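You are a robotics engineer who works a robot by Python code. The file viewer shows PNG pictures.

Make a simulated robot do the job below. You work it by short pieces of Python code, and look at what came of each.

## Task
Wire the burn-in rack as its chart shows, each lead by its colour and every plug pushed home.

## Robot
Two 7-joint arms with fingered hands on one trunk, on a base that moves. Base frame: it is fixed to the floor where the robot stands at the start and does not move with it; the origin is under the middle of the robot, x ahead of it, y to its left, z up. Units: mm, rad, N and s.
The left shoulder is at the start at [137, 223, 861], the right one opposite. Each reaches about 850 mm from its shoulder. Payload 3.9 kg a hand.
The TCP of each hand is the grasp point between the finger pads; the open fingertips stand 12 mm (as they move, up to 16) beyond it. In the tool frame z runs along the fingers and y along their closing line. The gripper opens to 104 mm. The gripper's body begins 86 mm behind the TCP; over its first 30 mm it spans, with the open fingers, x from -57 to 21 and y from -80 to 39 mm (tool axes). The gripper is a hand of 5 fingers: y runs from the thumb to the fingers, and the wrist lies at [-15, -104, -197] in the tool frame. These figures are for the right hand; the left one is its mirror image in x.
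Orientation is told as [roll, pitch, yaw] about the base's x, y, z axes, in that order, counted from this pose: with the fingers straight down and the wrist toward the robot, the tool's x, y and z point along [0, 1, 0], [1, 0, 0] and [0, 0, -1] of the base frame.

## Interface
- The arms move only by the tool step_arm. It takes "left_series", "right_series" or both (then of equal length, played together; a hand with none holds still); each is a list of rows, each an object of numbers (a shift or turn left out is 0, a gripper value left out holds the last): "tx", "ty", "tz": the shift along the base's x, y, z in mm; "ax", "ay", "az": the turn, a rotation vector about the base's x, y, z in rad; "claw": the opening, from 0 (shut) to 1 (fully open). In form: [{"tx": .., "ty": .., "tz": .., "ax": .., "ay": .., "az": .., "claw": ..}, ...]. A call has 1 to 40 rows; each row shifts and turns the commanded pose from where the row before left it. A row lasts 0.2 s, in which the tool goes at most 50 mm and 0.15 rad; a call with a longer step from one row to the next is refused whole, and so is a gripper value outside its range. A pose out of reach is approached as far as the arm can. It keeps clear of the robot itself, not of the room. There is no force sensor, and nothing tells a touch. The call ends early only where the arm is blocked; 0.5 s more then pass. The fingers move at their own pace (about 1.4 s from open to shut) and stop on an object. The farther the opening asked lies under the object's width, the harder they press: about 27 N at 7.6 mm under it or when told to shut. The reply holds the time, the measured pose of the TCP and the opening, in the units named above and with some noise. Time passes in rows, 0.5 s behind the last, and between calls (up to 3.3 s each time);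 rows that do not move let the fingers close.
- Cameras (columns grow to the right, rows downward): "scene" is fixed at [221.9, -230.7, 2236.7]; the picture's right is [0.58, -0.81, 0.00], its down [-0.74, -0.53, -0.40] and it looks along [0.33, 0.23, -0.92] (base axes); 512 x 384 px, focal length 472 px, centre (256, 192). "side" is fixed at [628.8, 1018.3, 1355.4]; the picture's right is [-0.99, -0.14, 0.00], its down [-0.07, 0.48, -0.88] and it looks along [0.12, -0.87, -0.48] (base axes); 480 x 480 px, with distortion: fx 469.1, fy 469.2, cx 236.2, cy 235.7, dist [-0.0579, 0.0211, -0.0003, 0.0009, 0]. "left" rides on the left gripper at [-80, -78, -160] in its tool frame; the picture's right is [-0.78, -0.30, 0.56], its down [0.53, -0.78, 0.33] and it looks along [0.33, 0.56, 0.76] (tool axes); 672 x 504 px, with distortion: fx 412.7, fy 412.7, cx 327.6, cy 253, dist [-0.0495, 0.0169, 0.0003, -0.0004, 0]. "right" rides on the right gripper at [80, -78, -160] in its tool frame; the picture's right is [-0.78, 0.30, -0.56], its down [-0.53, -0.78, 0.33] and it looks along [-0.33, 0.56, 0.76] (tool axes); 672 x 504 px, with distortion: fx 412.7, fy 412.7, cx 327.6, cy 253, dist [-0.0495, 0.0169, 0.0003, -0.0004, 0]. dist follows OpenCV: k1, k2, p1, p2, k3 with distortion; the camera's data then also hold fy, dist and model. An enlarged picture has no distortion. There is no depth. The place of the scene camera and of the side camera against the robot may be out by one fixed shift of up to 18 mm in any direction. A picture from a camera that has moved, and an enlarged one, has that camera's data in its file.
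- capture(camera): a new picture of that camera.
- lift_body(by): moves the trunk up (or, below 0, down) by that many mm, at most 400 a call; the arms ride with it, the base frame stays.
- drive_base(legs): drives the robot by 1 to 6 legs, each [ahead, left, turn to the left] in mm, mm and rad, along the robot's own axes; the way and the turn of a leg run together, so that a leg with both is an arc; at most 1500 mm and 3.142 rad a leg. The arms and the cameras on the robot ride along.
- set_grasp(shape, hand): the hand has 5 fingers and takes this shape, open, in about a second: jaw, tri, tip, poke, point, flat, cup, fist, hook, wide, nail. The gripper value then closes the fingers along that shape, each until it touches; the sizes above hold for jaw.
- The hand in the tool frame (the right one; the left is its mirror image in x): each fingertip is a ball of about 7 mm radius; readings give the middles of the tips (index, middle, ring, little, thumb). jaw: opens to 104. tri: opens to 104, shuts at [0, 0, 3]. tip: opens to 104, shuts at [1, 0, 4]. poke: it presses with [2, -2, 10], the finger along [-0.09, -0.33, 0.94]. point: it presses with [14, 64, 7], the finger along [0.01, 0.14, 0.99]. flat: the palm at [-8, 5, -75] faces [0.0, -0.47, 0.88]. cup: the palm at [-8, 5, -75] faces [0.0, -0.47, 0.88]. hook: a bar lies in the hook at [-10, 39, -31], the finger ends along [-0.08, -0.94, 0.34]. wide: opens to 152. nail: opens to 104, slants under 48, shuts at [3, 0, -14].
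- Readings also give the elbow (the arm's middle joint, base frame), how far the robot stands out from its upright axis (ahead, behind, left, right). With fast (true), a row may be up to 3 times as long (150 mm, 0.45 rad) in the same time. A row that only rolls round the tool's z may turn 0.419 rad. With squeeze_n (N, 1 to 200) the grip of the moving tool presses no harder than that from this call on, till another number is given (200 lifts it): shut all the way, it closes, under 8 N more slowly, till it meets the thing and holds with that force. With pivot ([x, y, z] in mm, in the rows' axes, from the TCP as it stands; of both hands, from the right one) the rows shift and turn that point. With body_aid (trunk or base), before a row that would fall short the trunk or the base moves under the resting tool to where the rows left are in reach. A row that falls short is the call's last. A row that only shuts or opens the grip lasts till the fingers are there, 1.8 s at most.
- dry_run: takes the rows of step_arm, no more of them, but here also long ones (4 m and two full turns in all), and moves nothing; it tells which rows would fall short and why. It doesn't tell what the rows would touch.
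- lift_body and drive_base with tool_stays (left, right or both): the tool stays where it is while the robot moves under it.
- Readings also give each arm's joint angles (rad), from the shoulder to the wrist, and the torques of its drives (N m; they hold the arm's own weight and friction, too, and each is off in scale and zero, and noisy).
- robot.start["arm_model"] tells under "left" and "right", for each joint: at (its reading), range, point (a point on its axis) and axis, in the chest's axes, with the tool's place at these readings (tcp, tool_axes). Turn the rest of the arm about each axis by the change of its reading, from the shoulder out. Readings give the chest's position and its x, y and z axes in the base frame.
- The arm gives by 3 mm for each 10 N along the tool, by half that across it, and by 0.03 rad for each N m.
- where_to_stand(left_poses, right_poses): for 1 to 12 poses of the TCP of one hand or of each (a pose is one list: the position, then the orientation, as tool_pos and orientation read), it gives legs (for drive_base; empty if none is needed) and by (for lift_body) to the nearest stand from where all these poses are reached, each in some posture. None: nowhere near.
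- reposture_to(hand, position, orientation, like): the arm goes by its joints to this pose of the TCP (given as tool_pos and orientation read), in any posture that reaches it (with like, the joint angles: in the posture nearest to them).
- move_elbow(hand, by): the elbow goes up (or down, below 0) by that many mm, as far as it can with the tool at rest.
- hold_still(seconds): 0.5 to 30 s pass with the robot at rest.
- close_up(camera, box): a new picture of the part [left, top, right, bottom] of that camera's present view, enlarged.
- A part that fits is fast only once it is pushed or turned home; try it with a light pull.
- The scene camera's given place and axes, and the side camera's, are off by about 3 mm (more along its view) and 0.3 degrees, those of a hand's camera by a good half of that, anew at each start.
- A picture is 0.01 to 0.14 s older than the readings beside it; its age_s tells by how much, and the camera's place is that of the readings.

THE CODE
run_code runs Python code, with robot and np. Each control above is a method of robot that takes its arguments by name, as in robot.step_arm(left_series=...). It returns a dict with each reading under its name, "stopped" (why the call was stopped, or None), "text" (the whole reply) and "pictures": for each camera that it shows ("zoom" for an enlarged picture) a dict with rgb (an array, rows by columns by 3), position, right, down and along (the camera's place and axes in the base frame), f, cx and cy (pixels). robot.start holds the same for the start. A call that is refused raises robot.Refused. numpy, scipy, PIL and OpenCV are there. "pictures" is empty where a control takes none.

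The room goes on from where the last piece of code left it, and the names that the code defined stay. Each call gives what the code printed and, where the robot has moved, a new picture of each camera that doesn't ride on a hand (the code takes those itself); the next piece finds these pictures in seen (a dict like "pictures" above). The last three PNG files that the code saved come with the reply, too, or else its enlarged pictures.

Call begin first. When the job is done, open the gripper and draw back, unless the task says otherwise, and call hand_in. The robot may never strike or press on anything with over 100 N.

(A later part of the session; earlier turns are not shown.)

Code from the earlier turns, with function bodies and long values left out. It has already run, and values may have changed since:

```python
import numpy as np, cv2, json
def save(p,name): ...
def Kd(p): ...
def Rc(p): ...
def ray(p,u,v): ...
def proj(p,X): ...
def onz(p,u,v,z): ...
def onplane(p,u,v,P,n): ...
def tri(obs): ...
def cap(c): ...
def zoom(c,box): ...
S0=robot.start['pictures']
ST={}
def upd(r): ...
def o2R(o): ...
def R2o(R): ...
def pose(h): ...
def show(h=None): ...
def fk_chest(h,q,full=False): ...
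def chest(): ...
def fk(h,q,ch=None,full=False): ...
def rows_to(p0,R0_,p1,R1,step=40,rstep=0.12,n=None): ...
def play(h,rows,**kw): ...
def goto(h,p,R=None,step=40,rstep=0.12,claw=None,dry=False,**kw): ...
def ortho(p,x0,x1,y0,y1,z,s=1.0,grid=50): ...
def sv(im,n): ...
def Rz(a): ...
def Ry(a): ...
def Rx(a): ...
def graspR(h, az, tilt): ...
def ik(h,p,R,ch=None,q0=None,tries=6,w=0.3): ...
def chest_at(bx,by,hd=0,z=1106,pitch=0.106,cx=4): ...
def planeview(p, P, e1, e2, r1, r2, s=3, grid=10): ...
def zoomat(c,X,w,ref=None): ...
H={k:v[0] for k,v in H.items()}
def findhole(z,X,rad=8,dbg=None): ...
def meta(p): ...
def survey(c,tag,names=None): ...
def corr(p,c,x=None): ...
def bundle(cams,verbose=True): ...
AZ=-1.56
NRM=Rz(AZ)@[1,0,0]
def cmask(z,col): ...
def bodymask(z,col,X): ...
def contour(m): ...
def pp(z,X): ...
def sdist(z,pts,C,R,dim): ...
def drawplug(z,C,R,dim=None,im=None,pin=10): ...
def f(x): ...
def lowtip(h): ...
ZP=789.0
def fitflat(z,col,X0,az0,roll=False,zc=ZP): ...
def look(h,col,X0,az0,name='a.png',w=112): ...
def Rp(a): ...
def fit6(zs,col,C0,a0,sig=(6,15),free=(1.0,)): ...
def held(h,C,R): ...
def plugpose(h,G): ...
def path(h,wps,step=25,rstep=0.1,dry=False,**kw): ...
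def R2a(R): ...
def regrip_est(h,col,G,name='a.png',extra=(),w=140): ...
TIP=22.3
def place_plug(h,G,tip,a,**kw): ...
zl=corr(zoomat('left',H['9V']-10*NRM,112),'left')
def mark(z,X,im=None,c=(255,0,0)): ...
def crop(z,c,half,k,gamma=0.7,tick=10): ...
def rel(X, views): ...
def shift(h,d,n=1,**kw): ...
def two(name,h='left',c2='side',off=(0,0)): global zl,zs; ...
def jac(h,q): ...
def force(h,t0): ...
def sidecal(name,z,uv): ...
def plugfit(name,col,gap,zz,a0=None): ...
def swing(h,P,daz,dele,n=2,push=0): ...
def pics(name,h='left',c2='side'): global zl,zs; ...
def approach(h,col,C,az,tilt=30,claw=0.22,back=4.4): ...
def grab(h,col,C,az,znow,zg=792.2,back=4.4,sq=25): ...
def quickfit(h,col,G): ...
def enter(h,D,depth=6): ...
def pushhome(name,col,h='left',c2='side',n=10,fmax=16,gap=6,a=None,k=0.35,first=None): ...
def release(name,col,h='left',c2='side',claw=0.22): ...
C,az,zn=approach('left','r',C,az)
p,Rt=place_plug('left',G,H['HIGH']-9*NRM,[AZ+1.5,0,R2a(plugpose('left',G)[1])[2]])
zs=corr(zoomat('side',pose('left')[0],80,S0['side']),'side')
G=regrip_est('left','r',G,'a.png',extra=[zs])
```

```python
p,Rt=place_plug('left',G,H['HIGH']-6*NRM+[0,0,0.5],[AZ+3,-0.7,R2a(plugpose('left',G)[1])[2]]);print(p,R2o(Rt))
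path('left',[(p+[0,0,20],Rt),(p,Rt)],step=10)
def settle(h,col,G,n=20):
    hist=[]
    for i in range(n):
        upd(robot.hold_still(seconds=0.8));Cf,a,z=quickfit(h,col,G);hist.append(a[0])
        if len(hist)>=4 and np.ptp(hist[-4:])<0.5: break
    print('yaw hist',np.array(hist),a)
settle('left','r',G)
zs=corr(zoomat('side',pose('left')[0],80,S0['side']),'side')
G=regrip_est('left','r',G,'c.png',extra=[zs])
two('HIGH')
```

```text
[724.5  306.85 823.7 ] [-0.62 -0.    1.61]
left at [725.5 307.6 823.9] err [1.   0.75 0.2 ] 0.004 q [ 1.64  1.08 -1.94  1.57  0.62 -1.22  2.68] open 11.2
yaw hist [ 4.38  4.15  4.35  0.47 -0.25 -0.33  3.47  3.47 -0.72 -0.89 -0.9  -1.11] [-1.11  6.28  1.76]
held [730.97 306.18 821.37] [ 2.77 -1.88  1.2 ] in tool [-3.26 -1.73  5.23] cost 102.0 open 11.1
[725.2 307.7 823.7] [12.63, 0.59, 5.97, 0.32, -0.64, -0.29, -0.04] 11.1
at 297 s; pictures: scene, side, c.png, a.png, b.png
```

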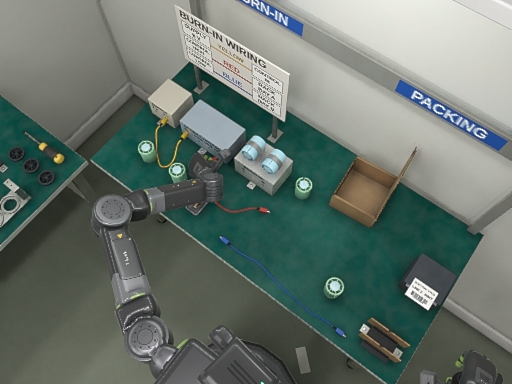

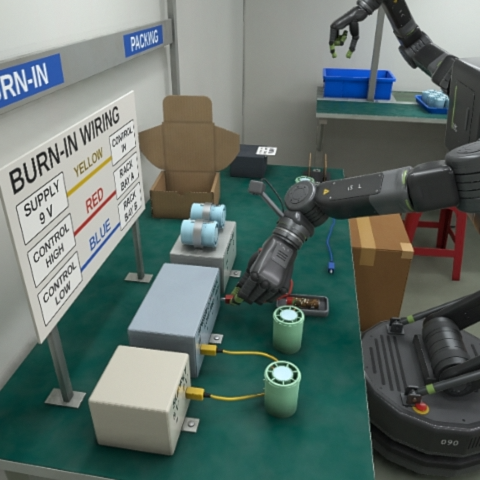

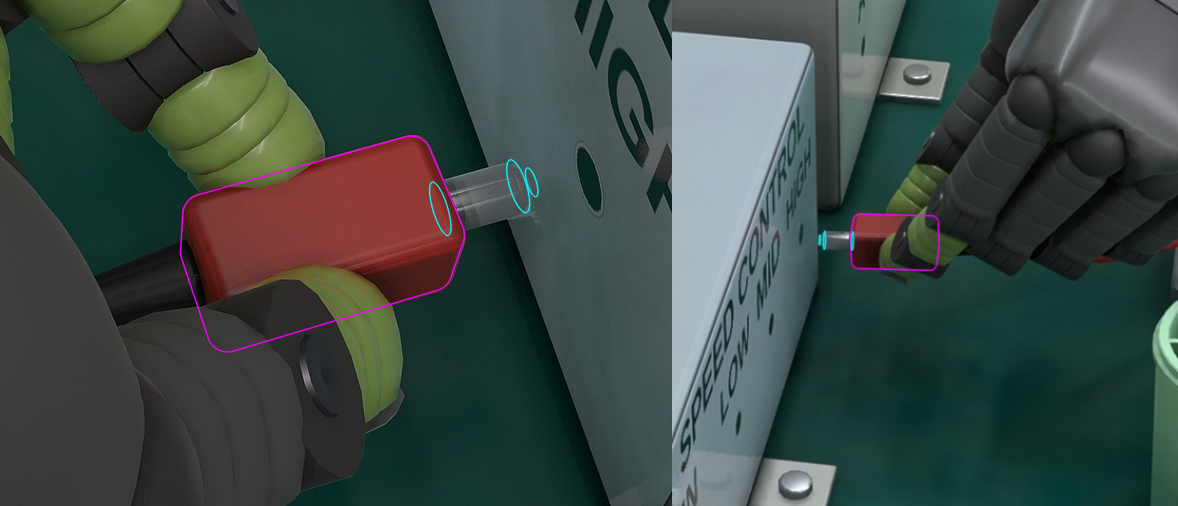

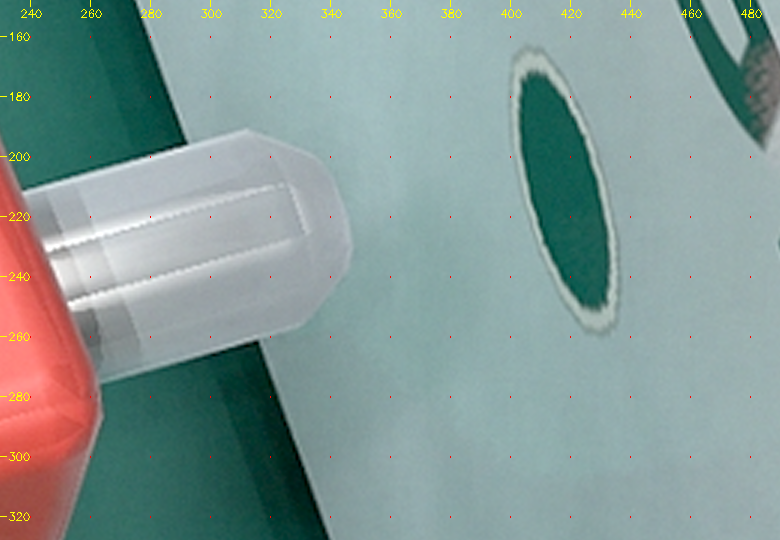

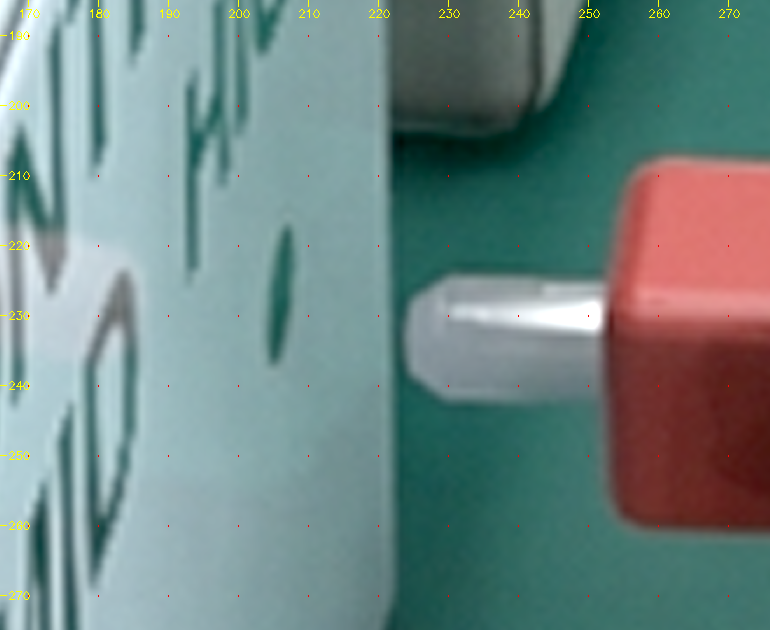

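```python
def pindir(views):
    ns=[]
    for z,uv,ang in views:
        _,r1=ray(z,*uv);_,r2=ray(z,uv[0]+20*np.cos(np.radians(ang)),uv[1]+20*np.sin(np.radians(ang)));ns.append(np.cross(r1,r2))
    d=np.cross(ns[0],ns[1]);d/=np.linalg.norm(d)*np.sign(d[0]);print('pin az,el rel',np.degrees(np.arctan2(d[1],d[0]))-AZ,np.degrees(np.arcsin(d[2])))
pindir([(zl,(300,230),-16.5),(zs,(235,233),1.7)])
D=rel(H['HIGH'],[(zl,(418,211),(340,221)),(zs,(206,227),(224.5,233))])
m=bodymask(zl,'r',H['HIGH']-19*NRM);im=np.asarray(zl['rgb']).astype(np.uint8).copy();c=contour(m).astype(int)
for u,v in c: cv2.circle(im,(u,v),1,(0,255,255),-1)
sv(im,'a.png')
```

```text
pin az,el rel 4.5467107400394795 -1.4557509541828615
hole-tip n,lat,z [ 6.2  -1.02  0.87] res 0.01
at 297 s; pictures: a.png
```

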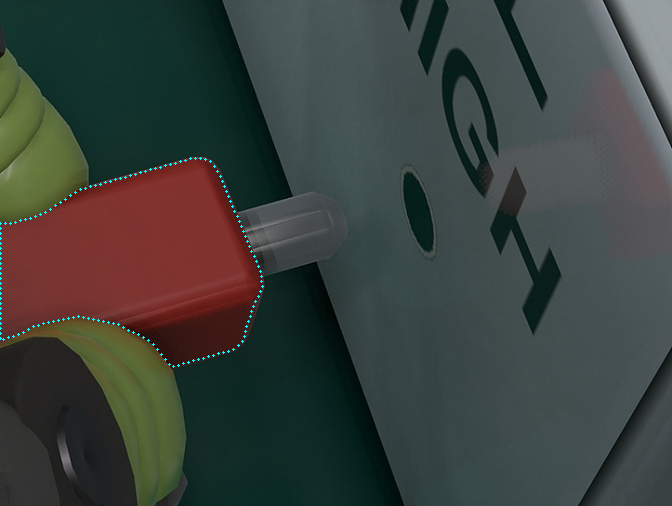

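```python
shift('left',D-2.3*NRM,2);upd(robot.hold_still(seconds=0.7))
two('HIGH')
```

```text
[728.7 304.7 824.9] [12.84, 0.41, 5.92, 0.16, -0.72, -0.32, -0.02] 11.1
at 298 s; pictures: scene, side, a.png, b.png
```

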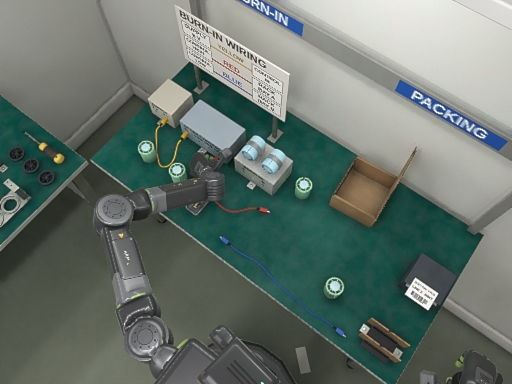

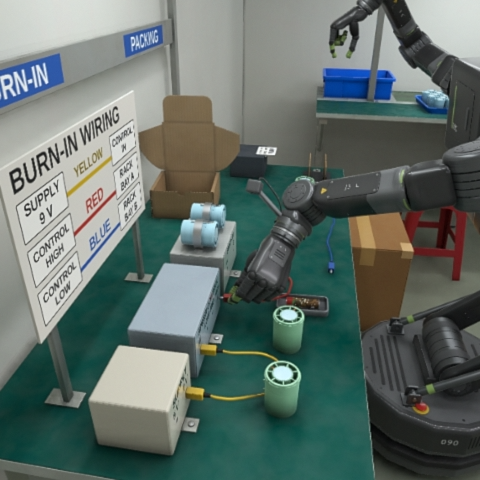

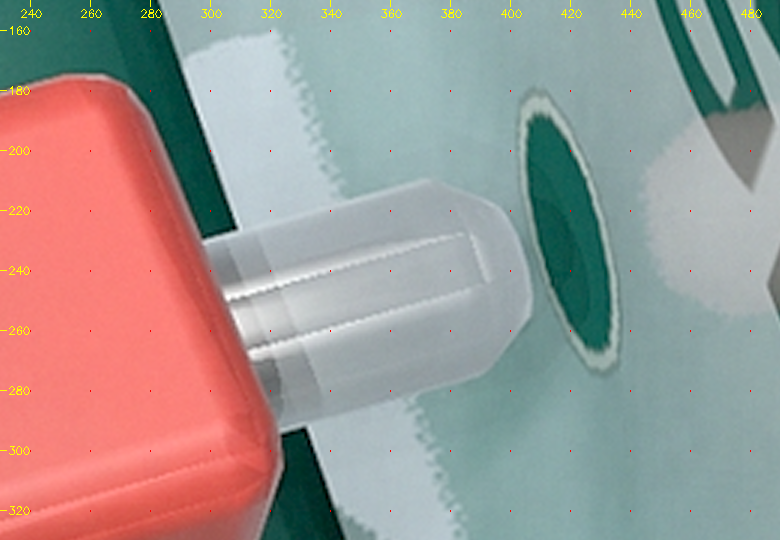

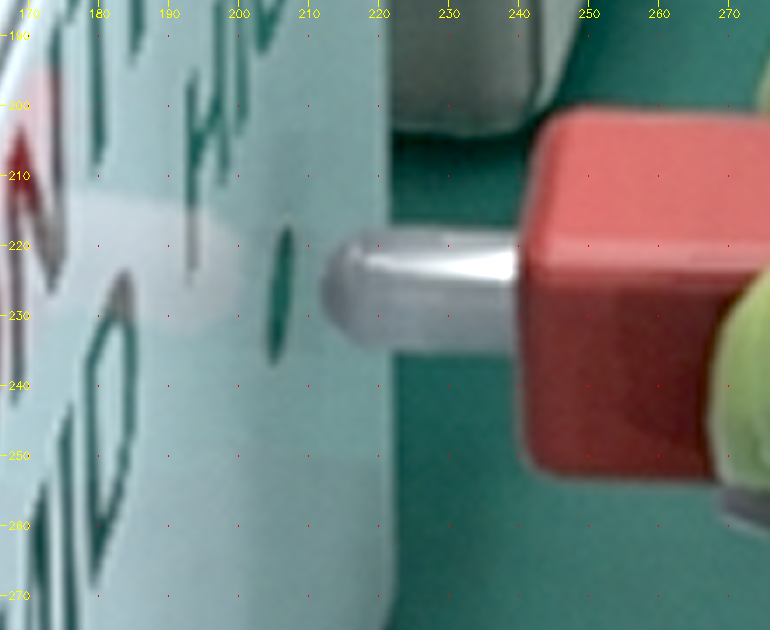

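```python
D=rel(H['HIGH'],[(zl,(419.3,227),(400,238.5)),(zs,(206,227),(212.8,226.2))])
T0=np.array(ST['left_joint torques'])
enter('left',D)
Cf,a=plugfit('HIGH','r',6,pics('HIGH'),[2,-1.5,0])
fr=Cf+Rp(a)@[12.85,0,0]-H['HIGH']
if -fr@NRM<7.8: a=pushhome('HIGH','r',a=a,fmax=14)
```

```text
hole-tip n,lat,z [ 1.99  0.67 -0.1 ] res 0.13
[734.9 306.1 825.5] [ 4.77 -0.31 -1.12] [-0.6, 9.1, 2.0] [1.3, -11.9, 2.2]
angles [ 2.42 -3.77  3.85] front-hole [-6.45 -0.12  0.44] cost 92.2
0 F [ 5.52 -1.45 -0.2 ] angles [ 2.2  -3.47  3.19] front-hole [-5.77  0.74  1.06] cost 93.9
1 F [ 5.8  -1.48  0.62] angles [ 0.38 -1.79  3.7 ] front-hole [-5.47  0.64  0.76] cost 92.9
2 F [ 9.11 -0.13 -0.62] angles [-2.05  2.79  2.41] front-hole [-3.81  1.22  0.47] cost 99.5
3 F [ 6.76 -0.54 -0.05] angles [-0.57 -0.42  3.73] front-hole [-1.24  0.11  1.08] cost 85.5
4 F [ 8.63 -0.32  0.15] angles [-1.54  0.6   3.79] front-hole [-0.04  0.46  0.96] cost 96.7
5 F [12.55  1.39 -0.4 ] angles [ 0.9  -2.36  3.67] front-hole [0.5  0.97 1.18] cost 87.8
6 F [15.7   1.37 -1.13] angles [ 1.42 -2.63  3.94] front-hole [0.62 0.12 0.66] cost 93.0
total [-0.61  2.81 14.  ]
at 304 s; pictures: scene, side, c.png, a.png, b.png
```

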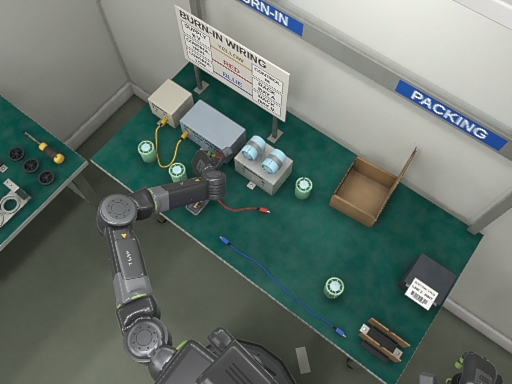

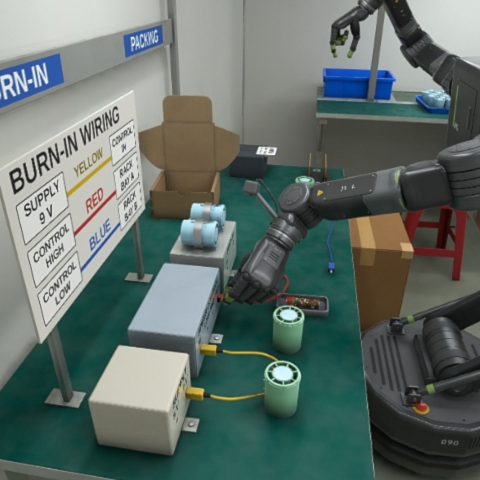

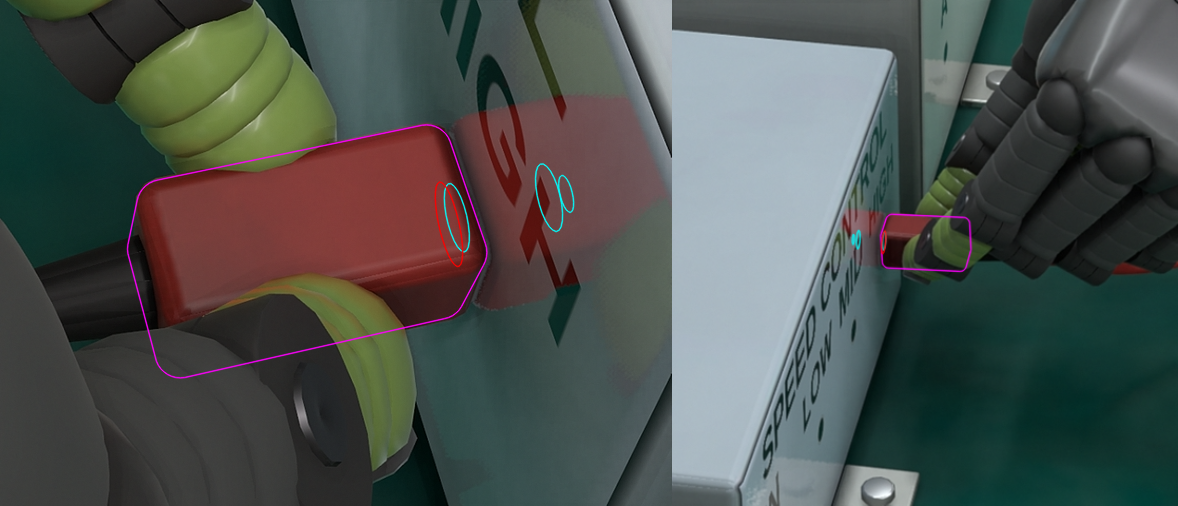

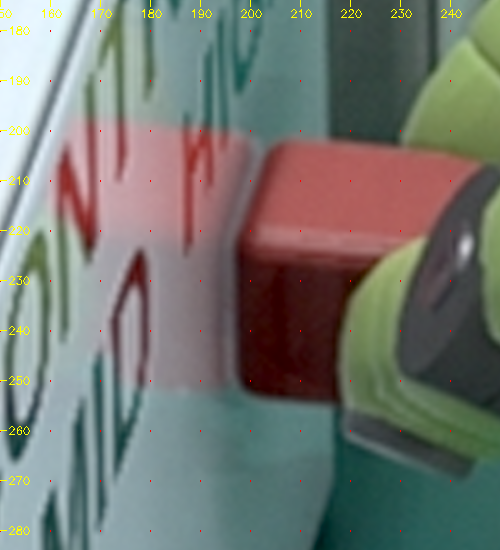

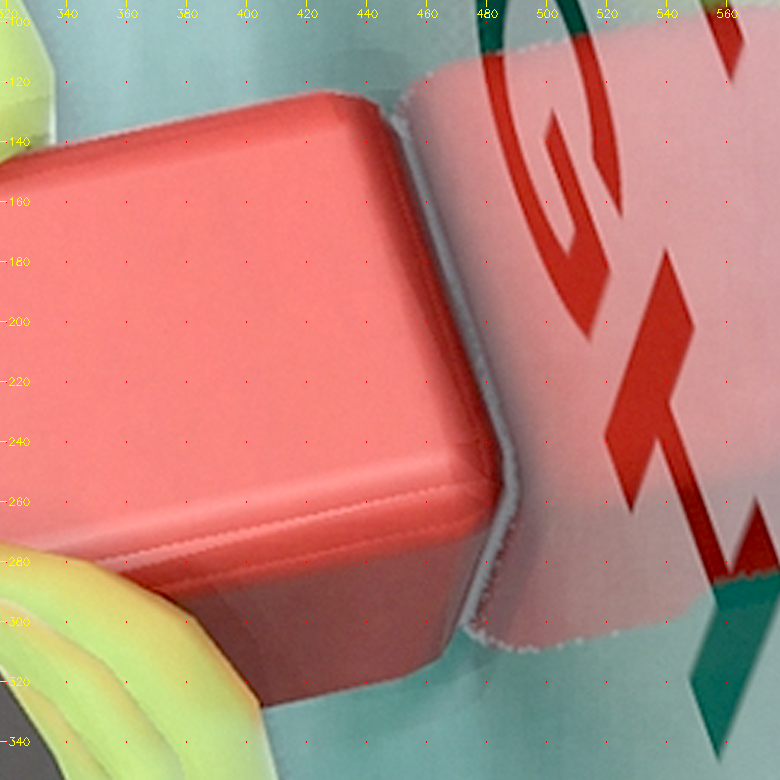

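```python
def release(name,col,h='left',c2='side',claw=0.22):
    tot=6
    shift(h,-6*NRM,2)
    for i in range(8):
        shift(h,-1.5*NRM);tot+=1.5;F=force(h,T0)
        if F[0]<-2.0: break
    print('pull',F,end=' ');plugfit(name,col,0.3,pics(name,h,c2))
    shift(h,tot*NRM,4);print('press',force(h,T0));swing(h,H[name],-2,0,2,push=-6);print('ease',force(h,T0))
    play(h,[{'claw':claw}]);print('open',force(h,T0),end=' ');plugfit(name,col,0.3,pics(name,h,c2))
    sv(crop(zs,proj(zs,H[name])[0],(50,55),5) if c2=='side' else crop(zs,proj(zs,H[name])[0],(90,90),3,tick=20),'a.png');sv(crop(zl,proj(zl,H[name])[0],(130,130),3,tick=20),'b.png')
release('HIGH','r')
p,R=pose('left')
path('left',[(p+[-2,0,25],None),(p+[-8,0,100],None),([690,180,930],graspR('left',-35,30)),([680,70,890],graspR('left',-60,30))],step=20)
save(cap('left'),'c.png')
```

```text
pull [-2.82 -0.54  0.52] angles [ 5.3  -1.31 -0.23] front-hole [-0.84  0.02  1.27] cost 89.7
press [14.59  1.87 -0.79]
ease [ 8.53  0.76 -1.68]
open [ 0.85  0.82 -0.79] angles [ 1.5  -2.6   1.49] front-hole [ 0.25 -0.18  0.04] cost 70.5
left at [680.1  71.3 890.8] err [0.1 1.3 0.8] 0.01 q [ 1.82  1.16 -1.93  2.01  0.81 -0.86  1.89] open 20.7
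at 315 s; pictures: scene, side, a.png, b.png, c.png
```

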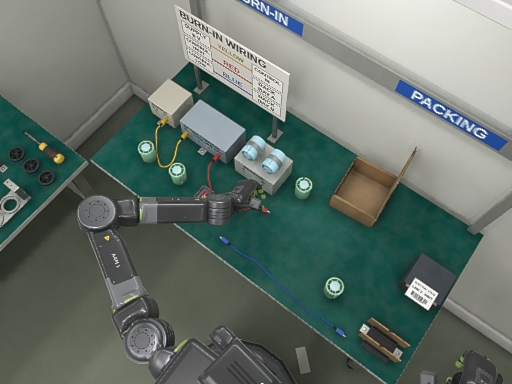

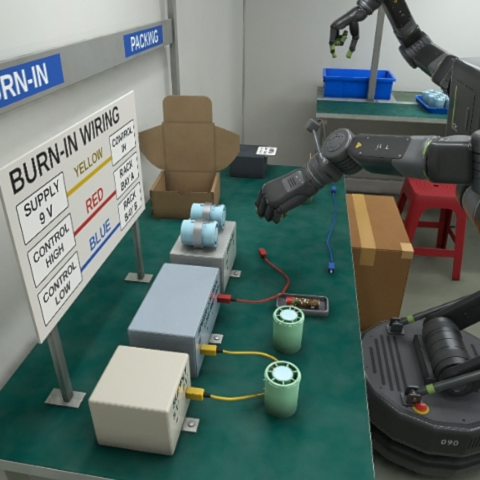

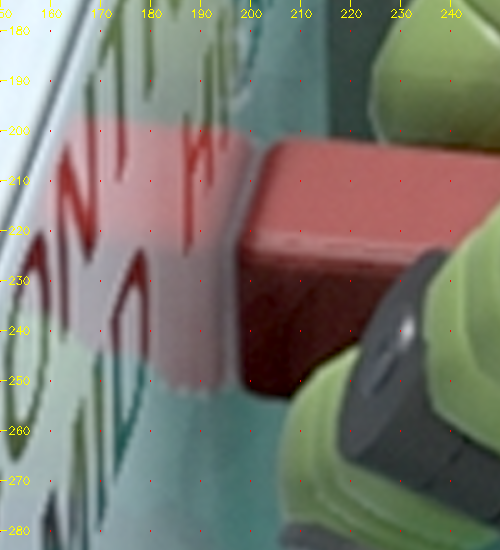

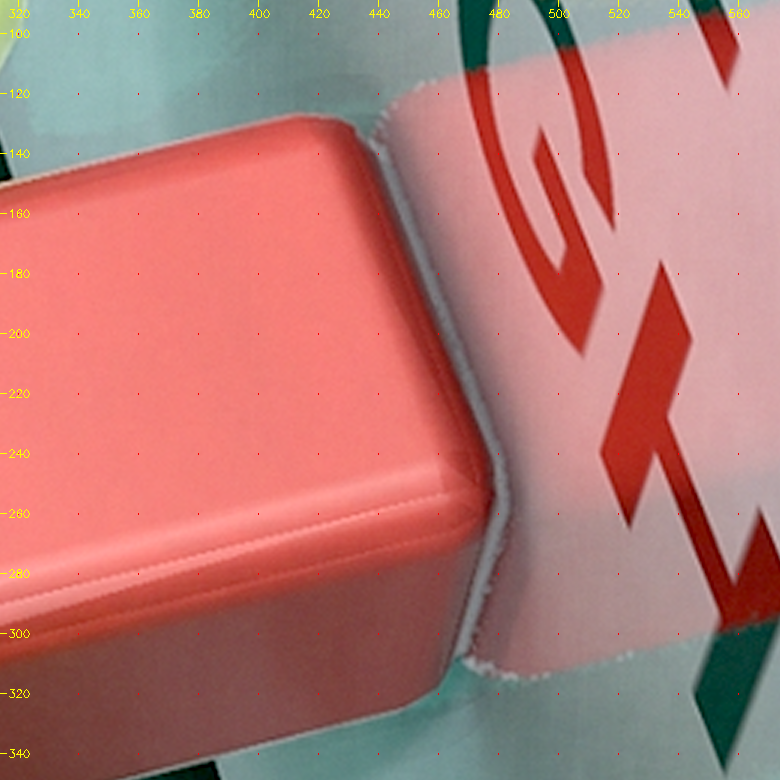

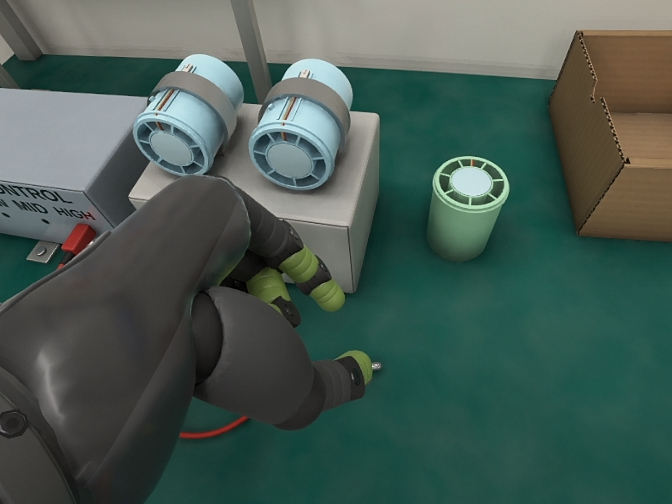

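```python
X=onz(corr(cap('left'),'left'),378,366,ZP);print(X)
goto('left',[670,100,870],graspR('left',-70,30))
C,az=look('left','r',X+[-8,20,0],-70,'b.png')
C,az,zn=approach('left','r',C,az)
```

```text
[699.17  53.43 789.  ]
left at [669.3 100.5 870.1] [-0.532, 0.001, 0.352] err [-0.7  0.5  0.1] 0.009 q [ 1.81  1.26 -1.98  1.94  0.95 -0.62  1.57]
plug [690.71  74.14 789.  ] -71.7 res 0.05
left at [684.6  92.3 850.1] [-0.518, 0.003, 0.321] err [ 0.17 -0.82 -0.9 ] 0.006 q [ 1.77  1.18 -2.01  1.86  0.93 -0.56  1.57]
plug [692.22  73.42 789.  ] -71.5 res 0.07
left at [692.6  78.7 811.8] [-0.526, -0.001, 0.32] err [ 1.78  1.11 -0.3 ] 0.004 q [ 1.64  1.12 -1.97  1.81  0.76 -0.52  1.72]
plug [691.38  74.15 789.  ] -71.4 res 0.1
left at [690.2  77.5 799.6] [-0.526, 0.0, 0.324] err [-0.72 -1.14 -0.2 ] 0.002 q [ 1.6   1.11 -1.95  1.8   0.71 -0.51  1.75]
plug [691.97  73.94 789.  ] -71.7 res 0.1
z est [788.1 787.8 787.6]
at 319 s; pictures: scene, side, b.png, a.png
```

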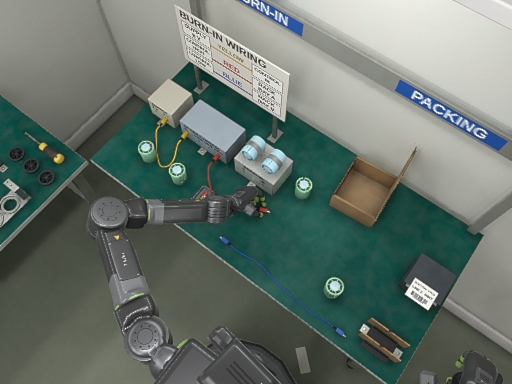

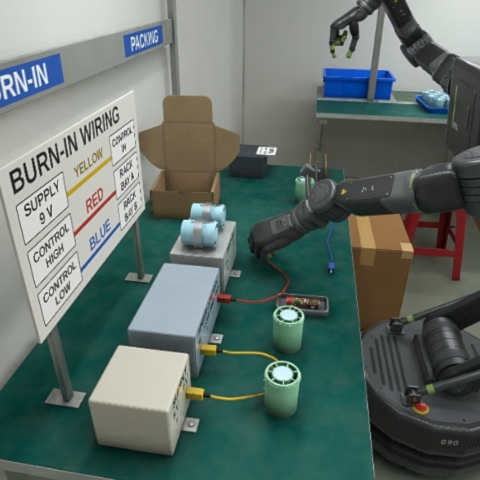

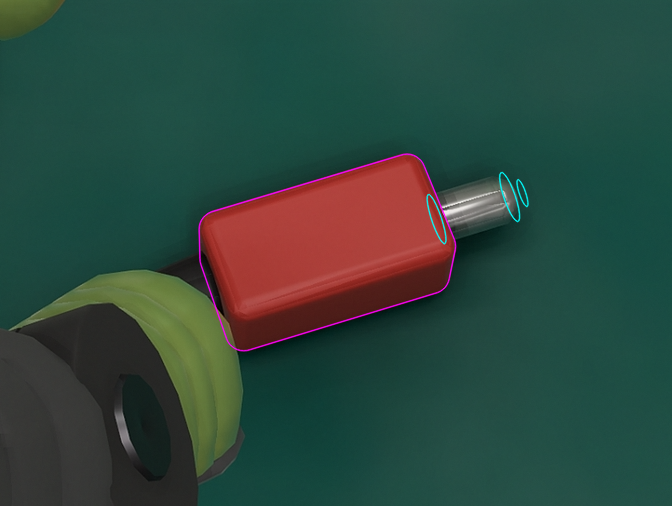

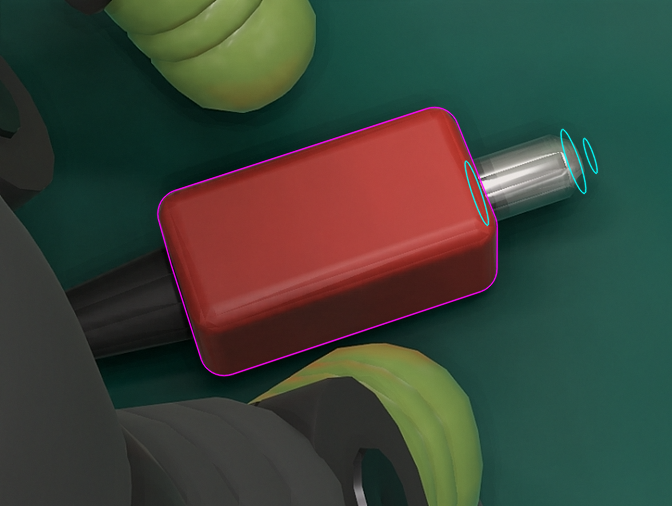

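```python
G=grab('left','r',C,az,zn,zg=792.2)
def carry_to(name,col,G,via,hz=55):
    Rt=graspR('left',AZ+4,30);p=H[name]-(9+TIP)*NRM-Rt@G[0];print(p,R2o(Rt))
    path('left',via+[(p+[0,0,hz],Rt)],step=15,rstep=0.07)
    upd(robot.hold_still(seconds=1))
    zs=corr(zoomat('side',pose('left')[0],80,S0['side']),'side')
    return regrip_est('left',col,G,'a.png',extra=[zs])
G=carry_to('A','r',G,[([695,95,870],None),([712,150,885],graspR('left',-35,30))])
save(zoom('side',[150,150,370,370]),'b.png')
```

```text
[691.8  79.2 793.2] [11.57, 1.25, 7.0, 1.34, -0.33, 0.39, -0.01] [789.41 790.81]
plug [690.57  73.76 789.  ] -73.6 res 0.08
held [688.79  73.88 811.8 ] [-73.52  -0.65  -0.62] in tool [-0.18 -2.1   6.56] cost 40.5 open 6.0
[721.68 202.97 826.1 ] [-0.52  0.    1.61]
left at [723.  203.2 880.4] err [ 1.32  0.23 -0.7 ] 0.004 q [ 1.74  0.92 -1.88  1.69  0.8  -1.55  2.67] open 6.1
held [728.45 202.68 876.53] [0.79 0.81 0.23] in tool [-3.32 -1.98  5.8 ] cost 81.6 open 6.1
at 331 s; pictures: scene, side, a.png, b.png
```

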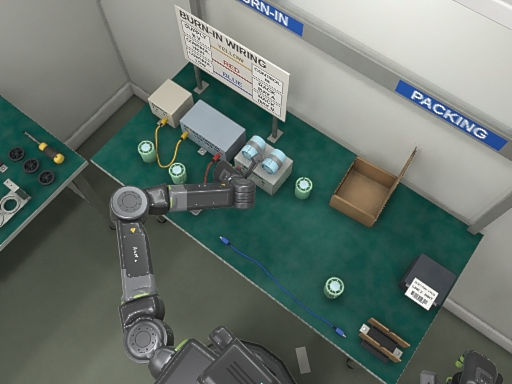

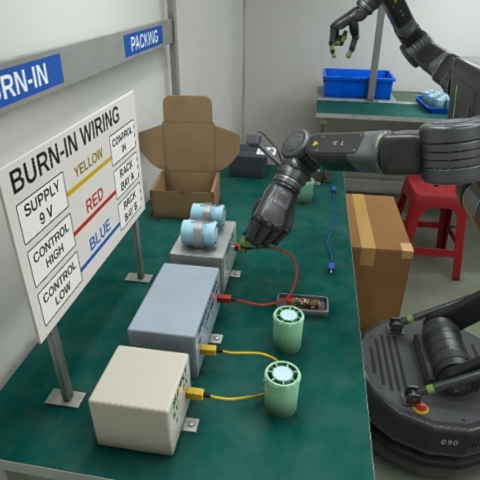

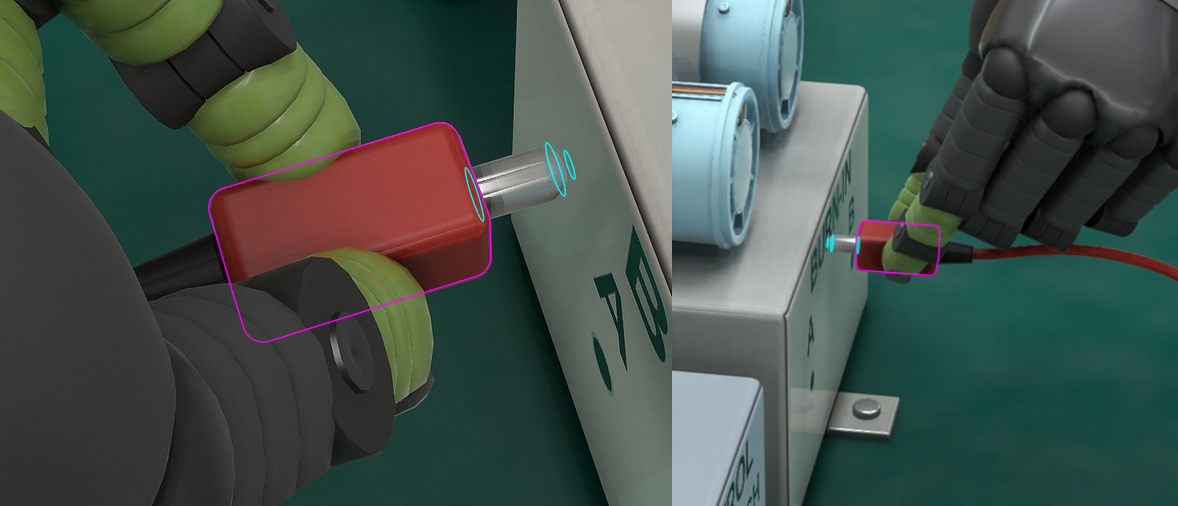

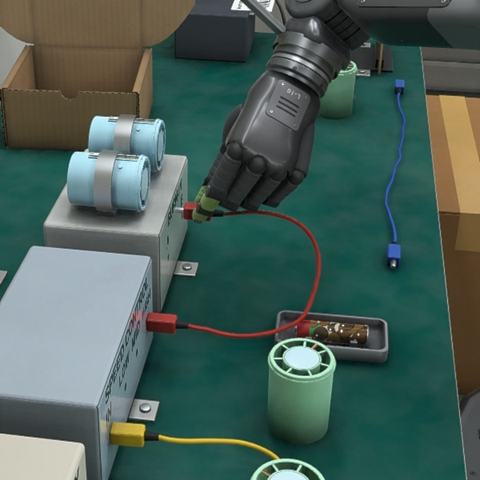

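```python
def lower_to(name,col,G,daz=2.0):
    p,Rt=place_plug('left',G,H[name]-5.5*NRM+[0,0,0.5],[AZ+daz,0.3,R2a(plugpose('left',G)[1])[2]]);print(p,R2o(Rt))
    path('left',[(p+[0,0,20],Rt),(p,Rt)],step=10)
    settle('left',col,G)
    zs=corr(zoomat('side',pose('left')[0],80,S0['side']),'side')
    G=regrip_est('left',col,G,'c.png',extra=[zs])
    two(name);return G
G=lower_to('A','r',G)
```

```text
[722.89 201.91 824.32] [-0.51 -0.    1.61]
left at [723.8 201.1 825.1] err [ 0.91 -0.81  0.78] 0.009 q [ 1.65  0.88 -1.92  1.63  0.75 -1.47  2.74] open 6.1
yaw hist [1.08 1.1  1.11 1.08] [ 1.08 -0.03  1.45]
held [729.3  200.91 819.59] [1.01 0.01 0.15] in tool [-2.06 -0.81  7.49] cost 88.7 open 6.1
[723.8 201.5 825.1] [14.09, 0.53, 5.85, 0.7, -0.66, -0.45, -0.04] 6.1
at 336 s; pictures: scene, side, c.png, a.png, b.png
```

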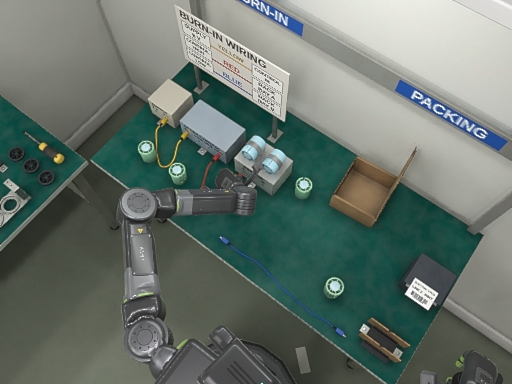

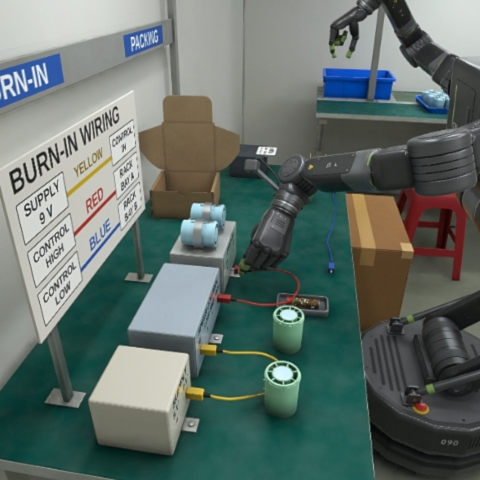

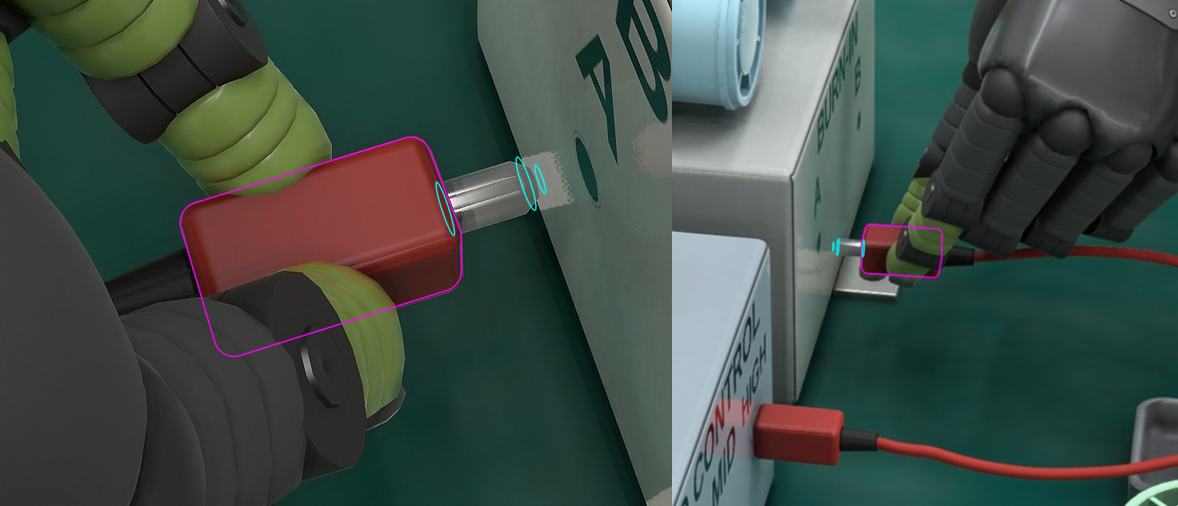

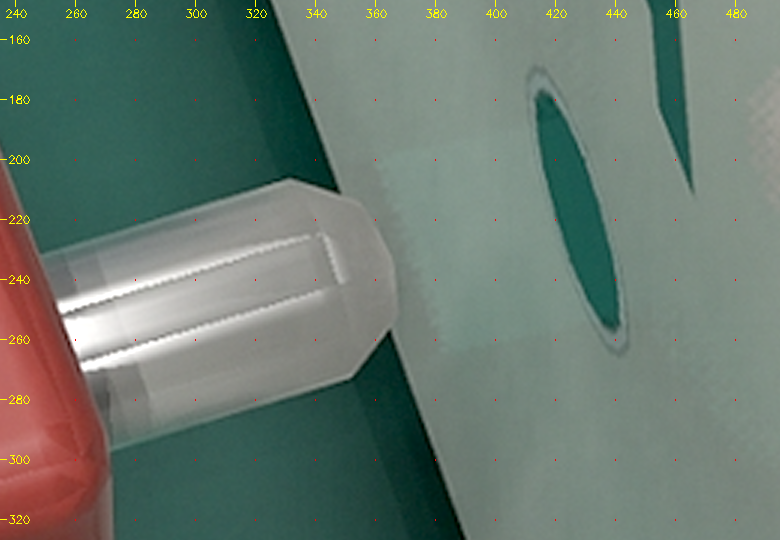

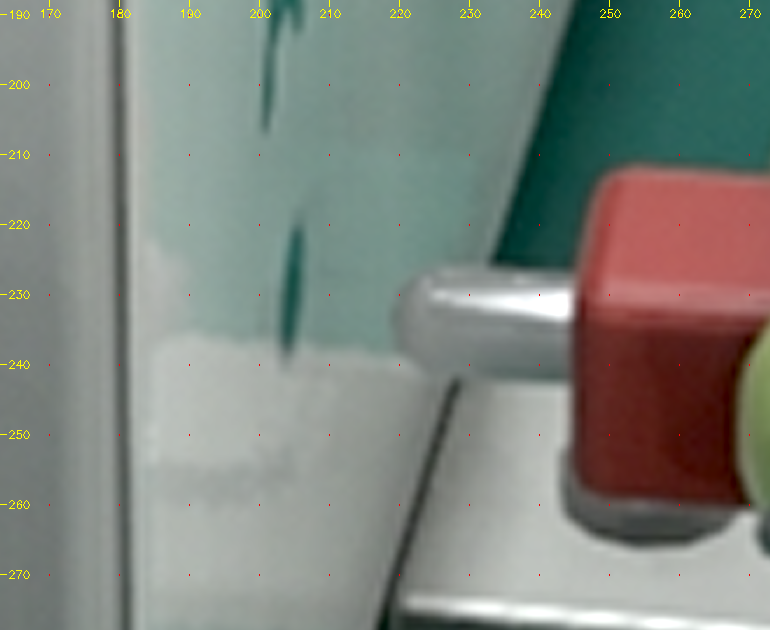

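```python
D=rel(H['A'],[(zl,(427.5,217),(361,235)),(zs,(204.7,229.3),(219.8,233.2))])
shift('left',D-2.3*NRM,2);upd(robot.hold_still(seconds=0.7))
two('A')
```

```text
hole-tip n,lat,z [ 5.4  -0.33  0.84] res 0.04
[728.5 201.3 825.9] [14.29, 0.91, 5.95, 0.57, -0.66, -0.45, 0.0] 6.1
at 337 s; pictures: scene, side, a.png, b.png
```

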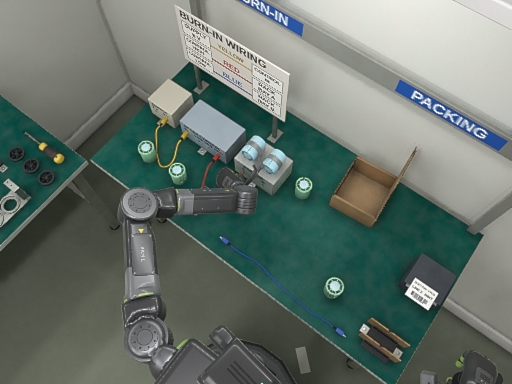

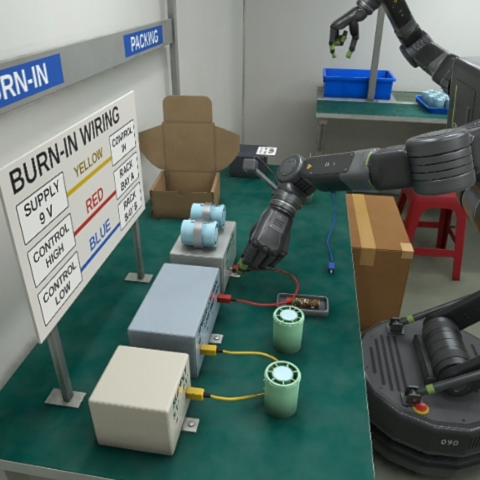

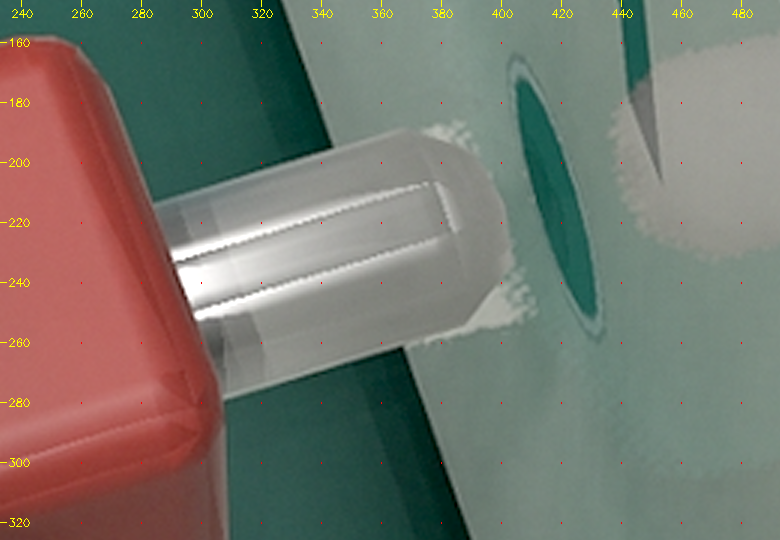

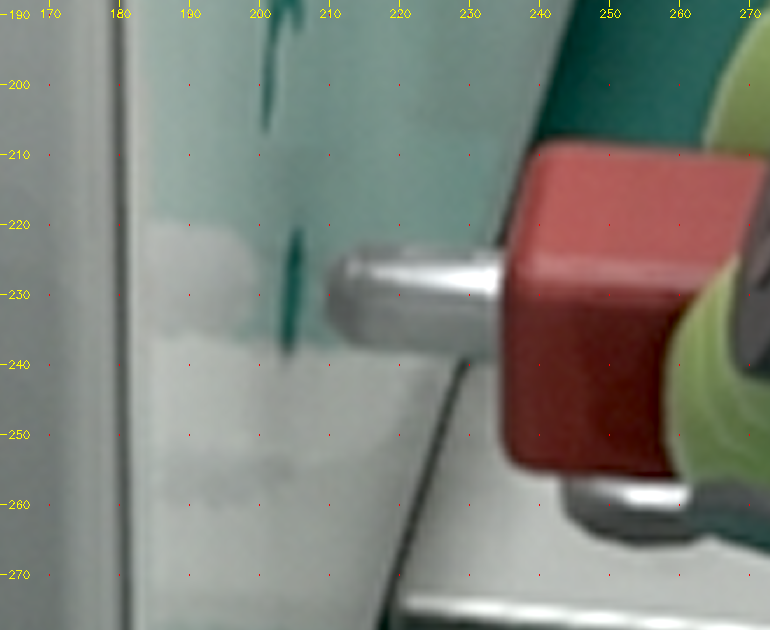

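```python
D=rel(H['A'],[(zl,(418,211.5),(396.5,217)),(zs,(204.7,229.3),(210,229.8))])
T0=np.array(ST['left_joint torques'])
enter('left',D)
Cf,a=plugfit('A','r',6,pics('A'),[1,0,0])
fr=Cf+Rp(a)@[12.85,0,0]-H['A']
if -fr@NRM<7.8: a=pushhome('A','r',a=a,fmax=14)
print(ST['left_joint angles'])
```

```text
hole-tip n,lat,z [ 1.84 -0.01 -0.  ] res 0.07
[732.6 201.9 825.9] [ 5.53  0.68 -1.44] [-0.8, 9.1, 3.1] [0.2, -12.0, 3.2]
angles [1.4  0.85 0.47] front-hole [-5.18  0.23  0.25] cost 90.4
0 F [ 6.53 -0.18 -1.19] angles [-0.07 -0.25  0.75] front-hole [-4.35 -0.45  0.98] cost 89.2
1 F [ 7.   -0.61 -0.51] angles [-1.61 -3.2   3.  ] front-hole [-4.63 -0.41  0.73] cost 96.7
2 F [ 9.71 -0.18 -1.16] angles [-1.07  0.23  0.79] front-hole [-2.96 -0.24  0.21] cost 84.8
3 F [ 8.86 -0.46 -1.54] angles [-0.04 -1.54  9.22] front-hole [-1.03  0.1  -0.54] cost 91.6
4 F [10.46  0.39 -1.84] angles [-1.08  0.91  5.35] front-hole [ 0.9  -0.21 -0.66] cost 92.1
5 F [13.05  0.82 -2.12] angles [-0.21  0.76  0.3 ] front-hole [ 1.14 -0.66  0.75] cost 66.7
6 F [15.85  1.37 -2.38] angles [-0.04  0.8   1.03] front-hole [0.85 0.8  0.78] cost 72.9
total [ 0.94  0.79 14.  ]
[1.63, 0.829, -1.899, 1.538, 0.761, -1.463, 2.721]
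at 342 s; pictures: scene, side, c.png, a.png, b.png
```

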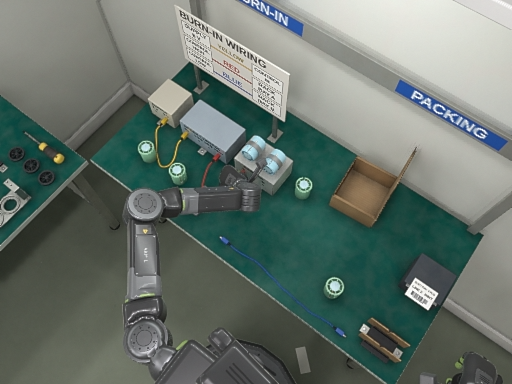

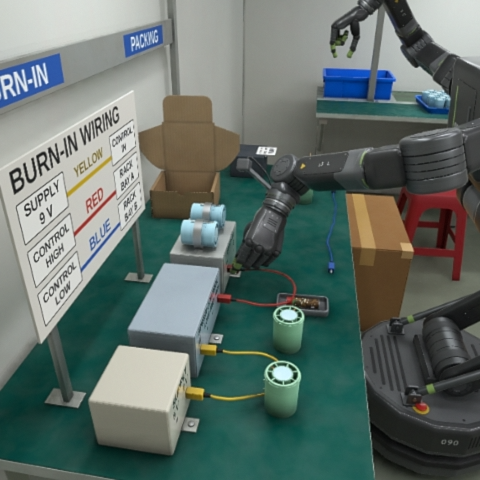

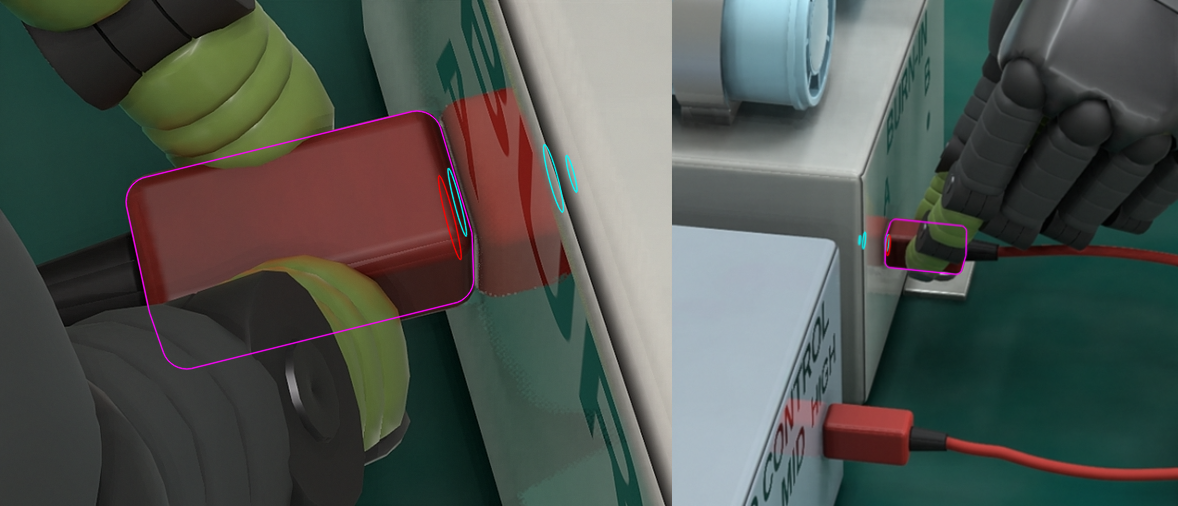

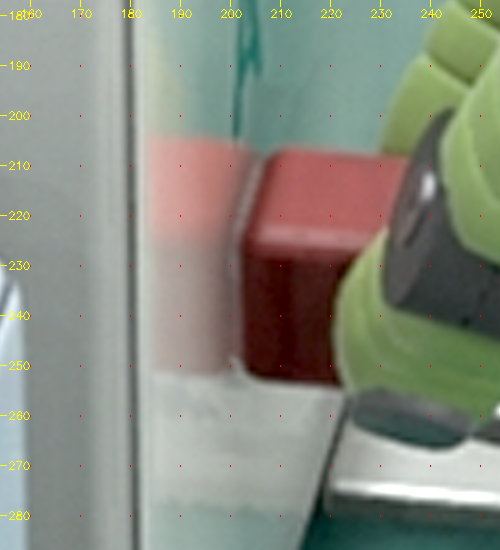

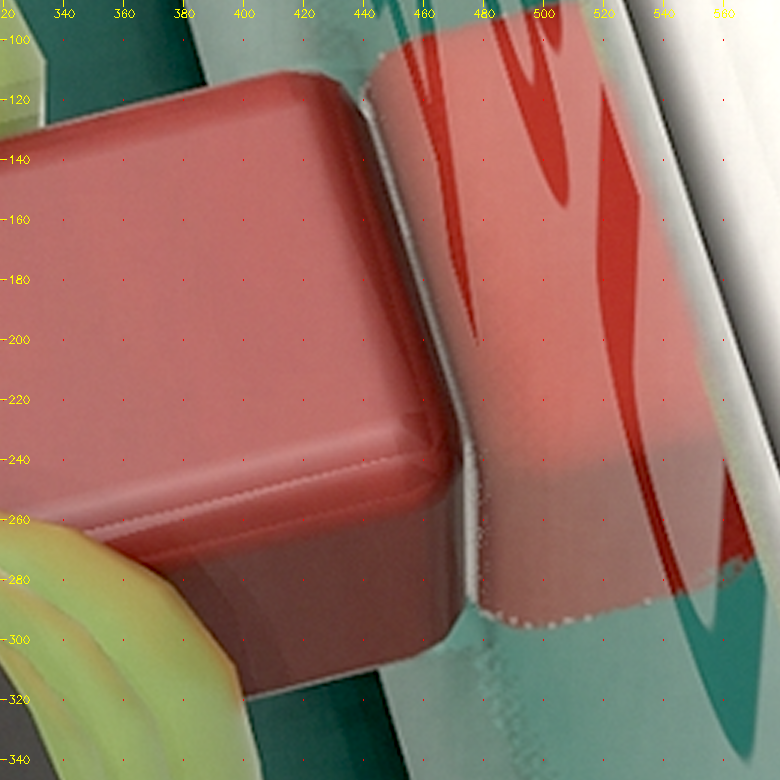

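```python
release('A','r')
p,R=pose('left')
path('left',[(p+[-2,0,25],None),(p+[-8,0,100],None)],step=20)
path('left',[([620,0,960],graspR('left',-70,30))],step=35)
path('left',[([520,-300,900],graspR('left',-90,30)),([512,-329,793],graspR('left',-90,30))],step=40,dry=True)
save(zoom('scene',[130,90,310,225]),'c.png')
```

```text
pull [-2.66  0.52  0.63] angles [ 3.54 -0.61 -5.25] front-hole [-0.2   0.27 -1.13] cost 93.3
press [12.53  0.43 -0.11]
ease [ 6.   -0.23 -0.84]
open [ 0.37  0.15 -0.21] angles [-0.12  1.3  -0.32] front-hole [0.96 0.65 1.1 ] cost 54.2
left at [734.4 201.3 924.3] err [ 0.9 -1.2 -1.5] 0.0 q [ 1.82  0.92 -1.84  1.68  0.85 -1.58  2.57] open 24.7
left at [618.1  -1.8 960.2] err [-1.9 -1.8  0.2] 0.005 q [ 1.93  1.16 -1.82  2.25  0.97 -1.02  1.82] open 24.7
11 every row is in reach
left fingertips at the last pose, as now bent (base frame): [[531.0, -330.0, 790.0], [509.0, -297.0, 830.0], [506.0, -279.0, 828.0], [505.0, -266.0, 829.0], [493.0, -330.0, 791.0]]
at 355 s; pictures: scene, side, a.png, b.png, c.png
```

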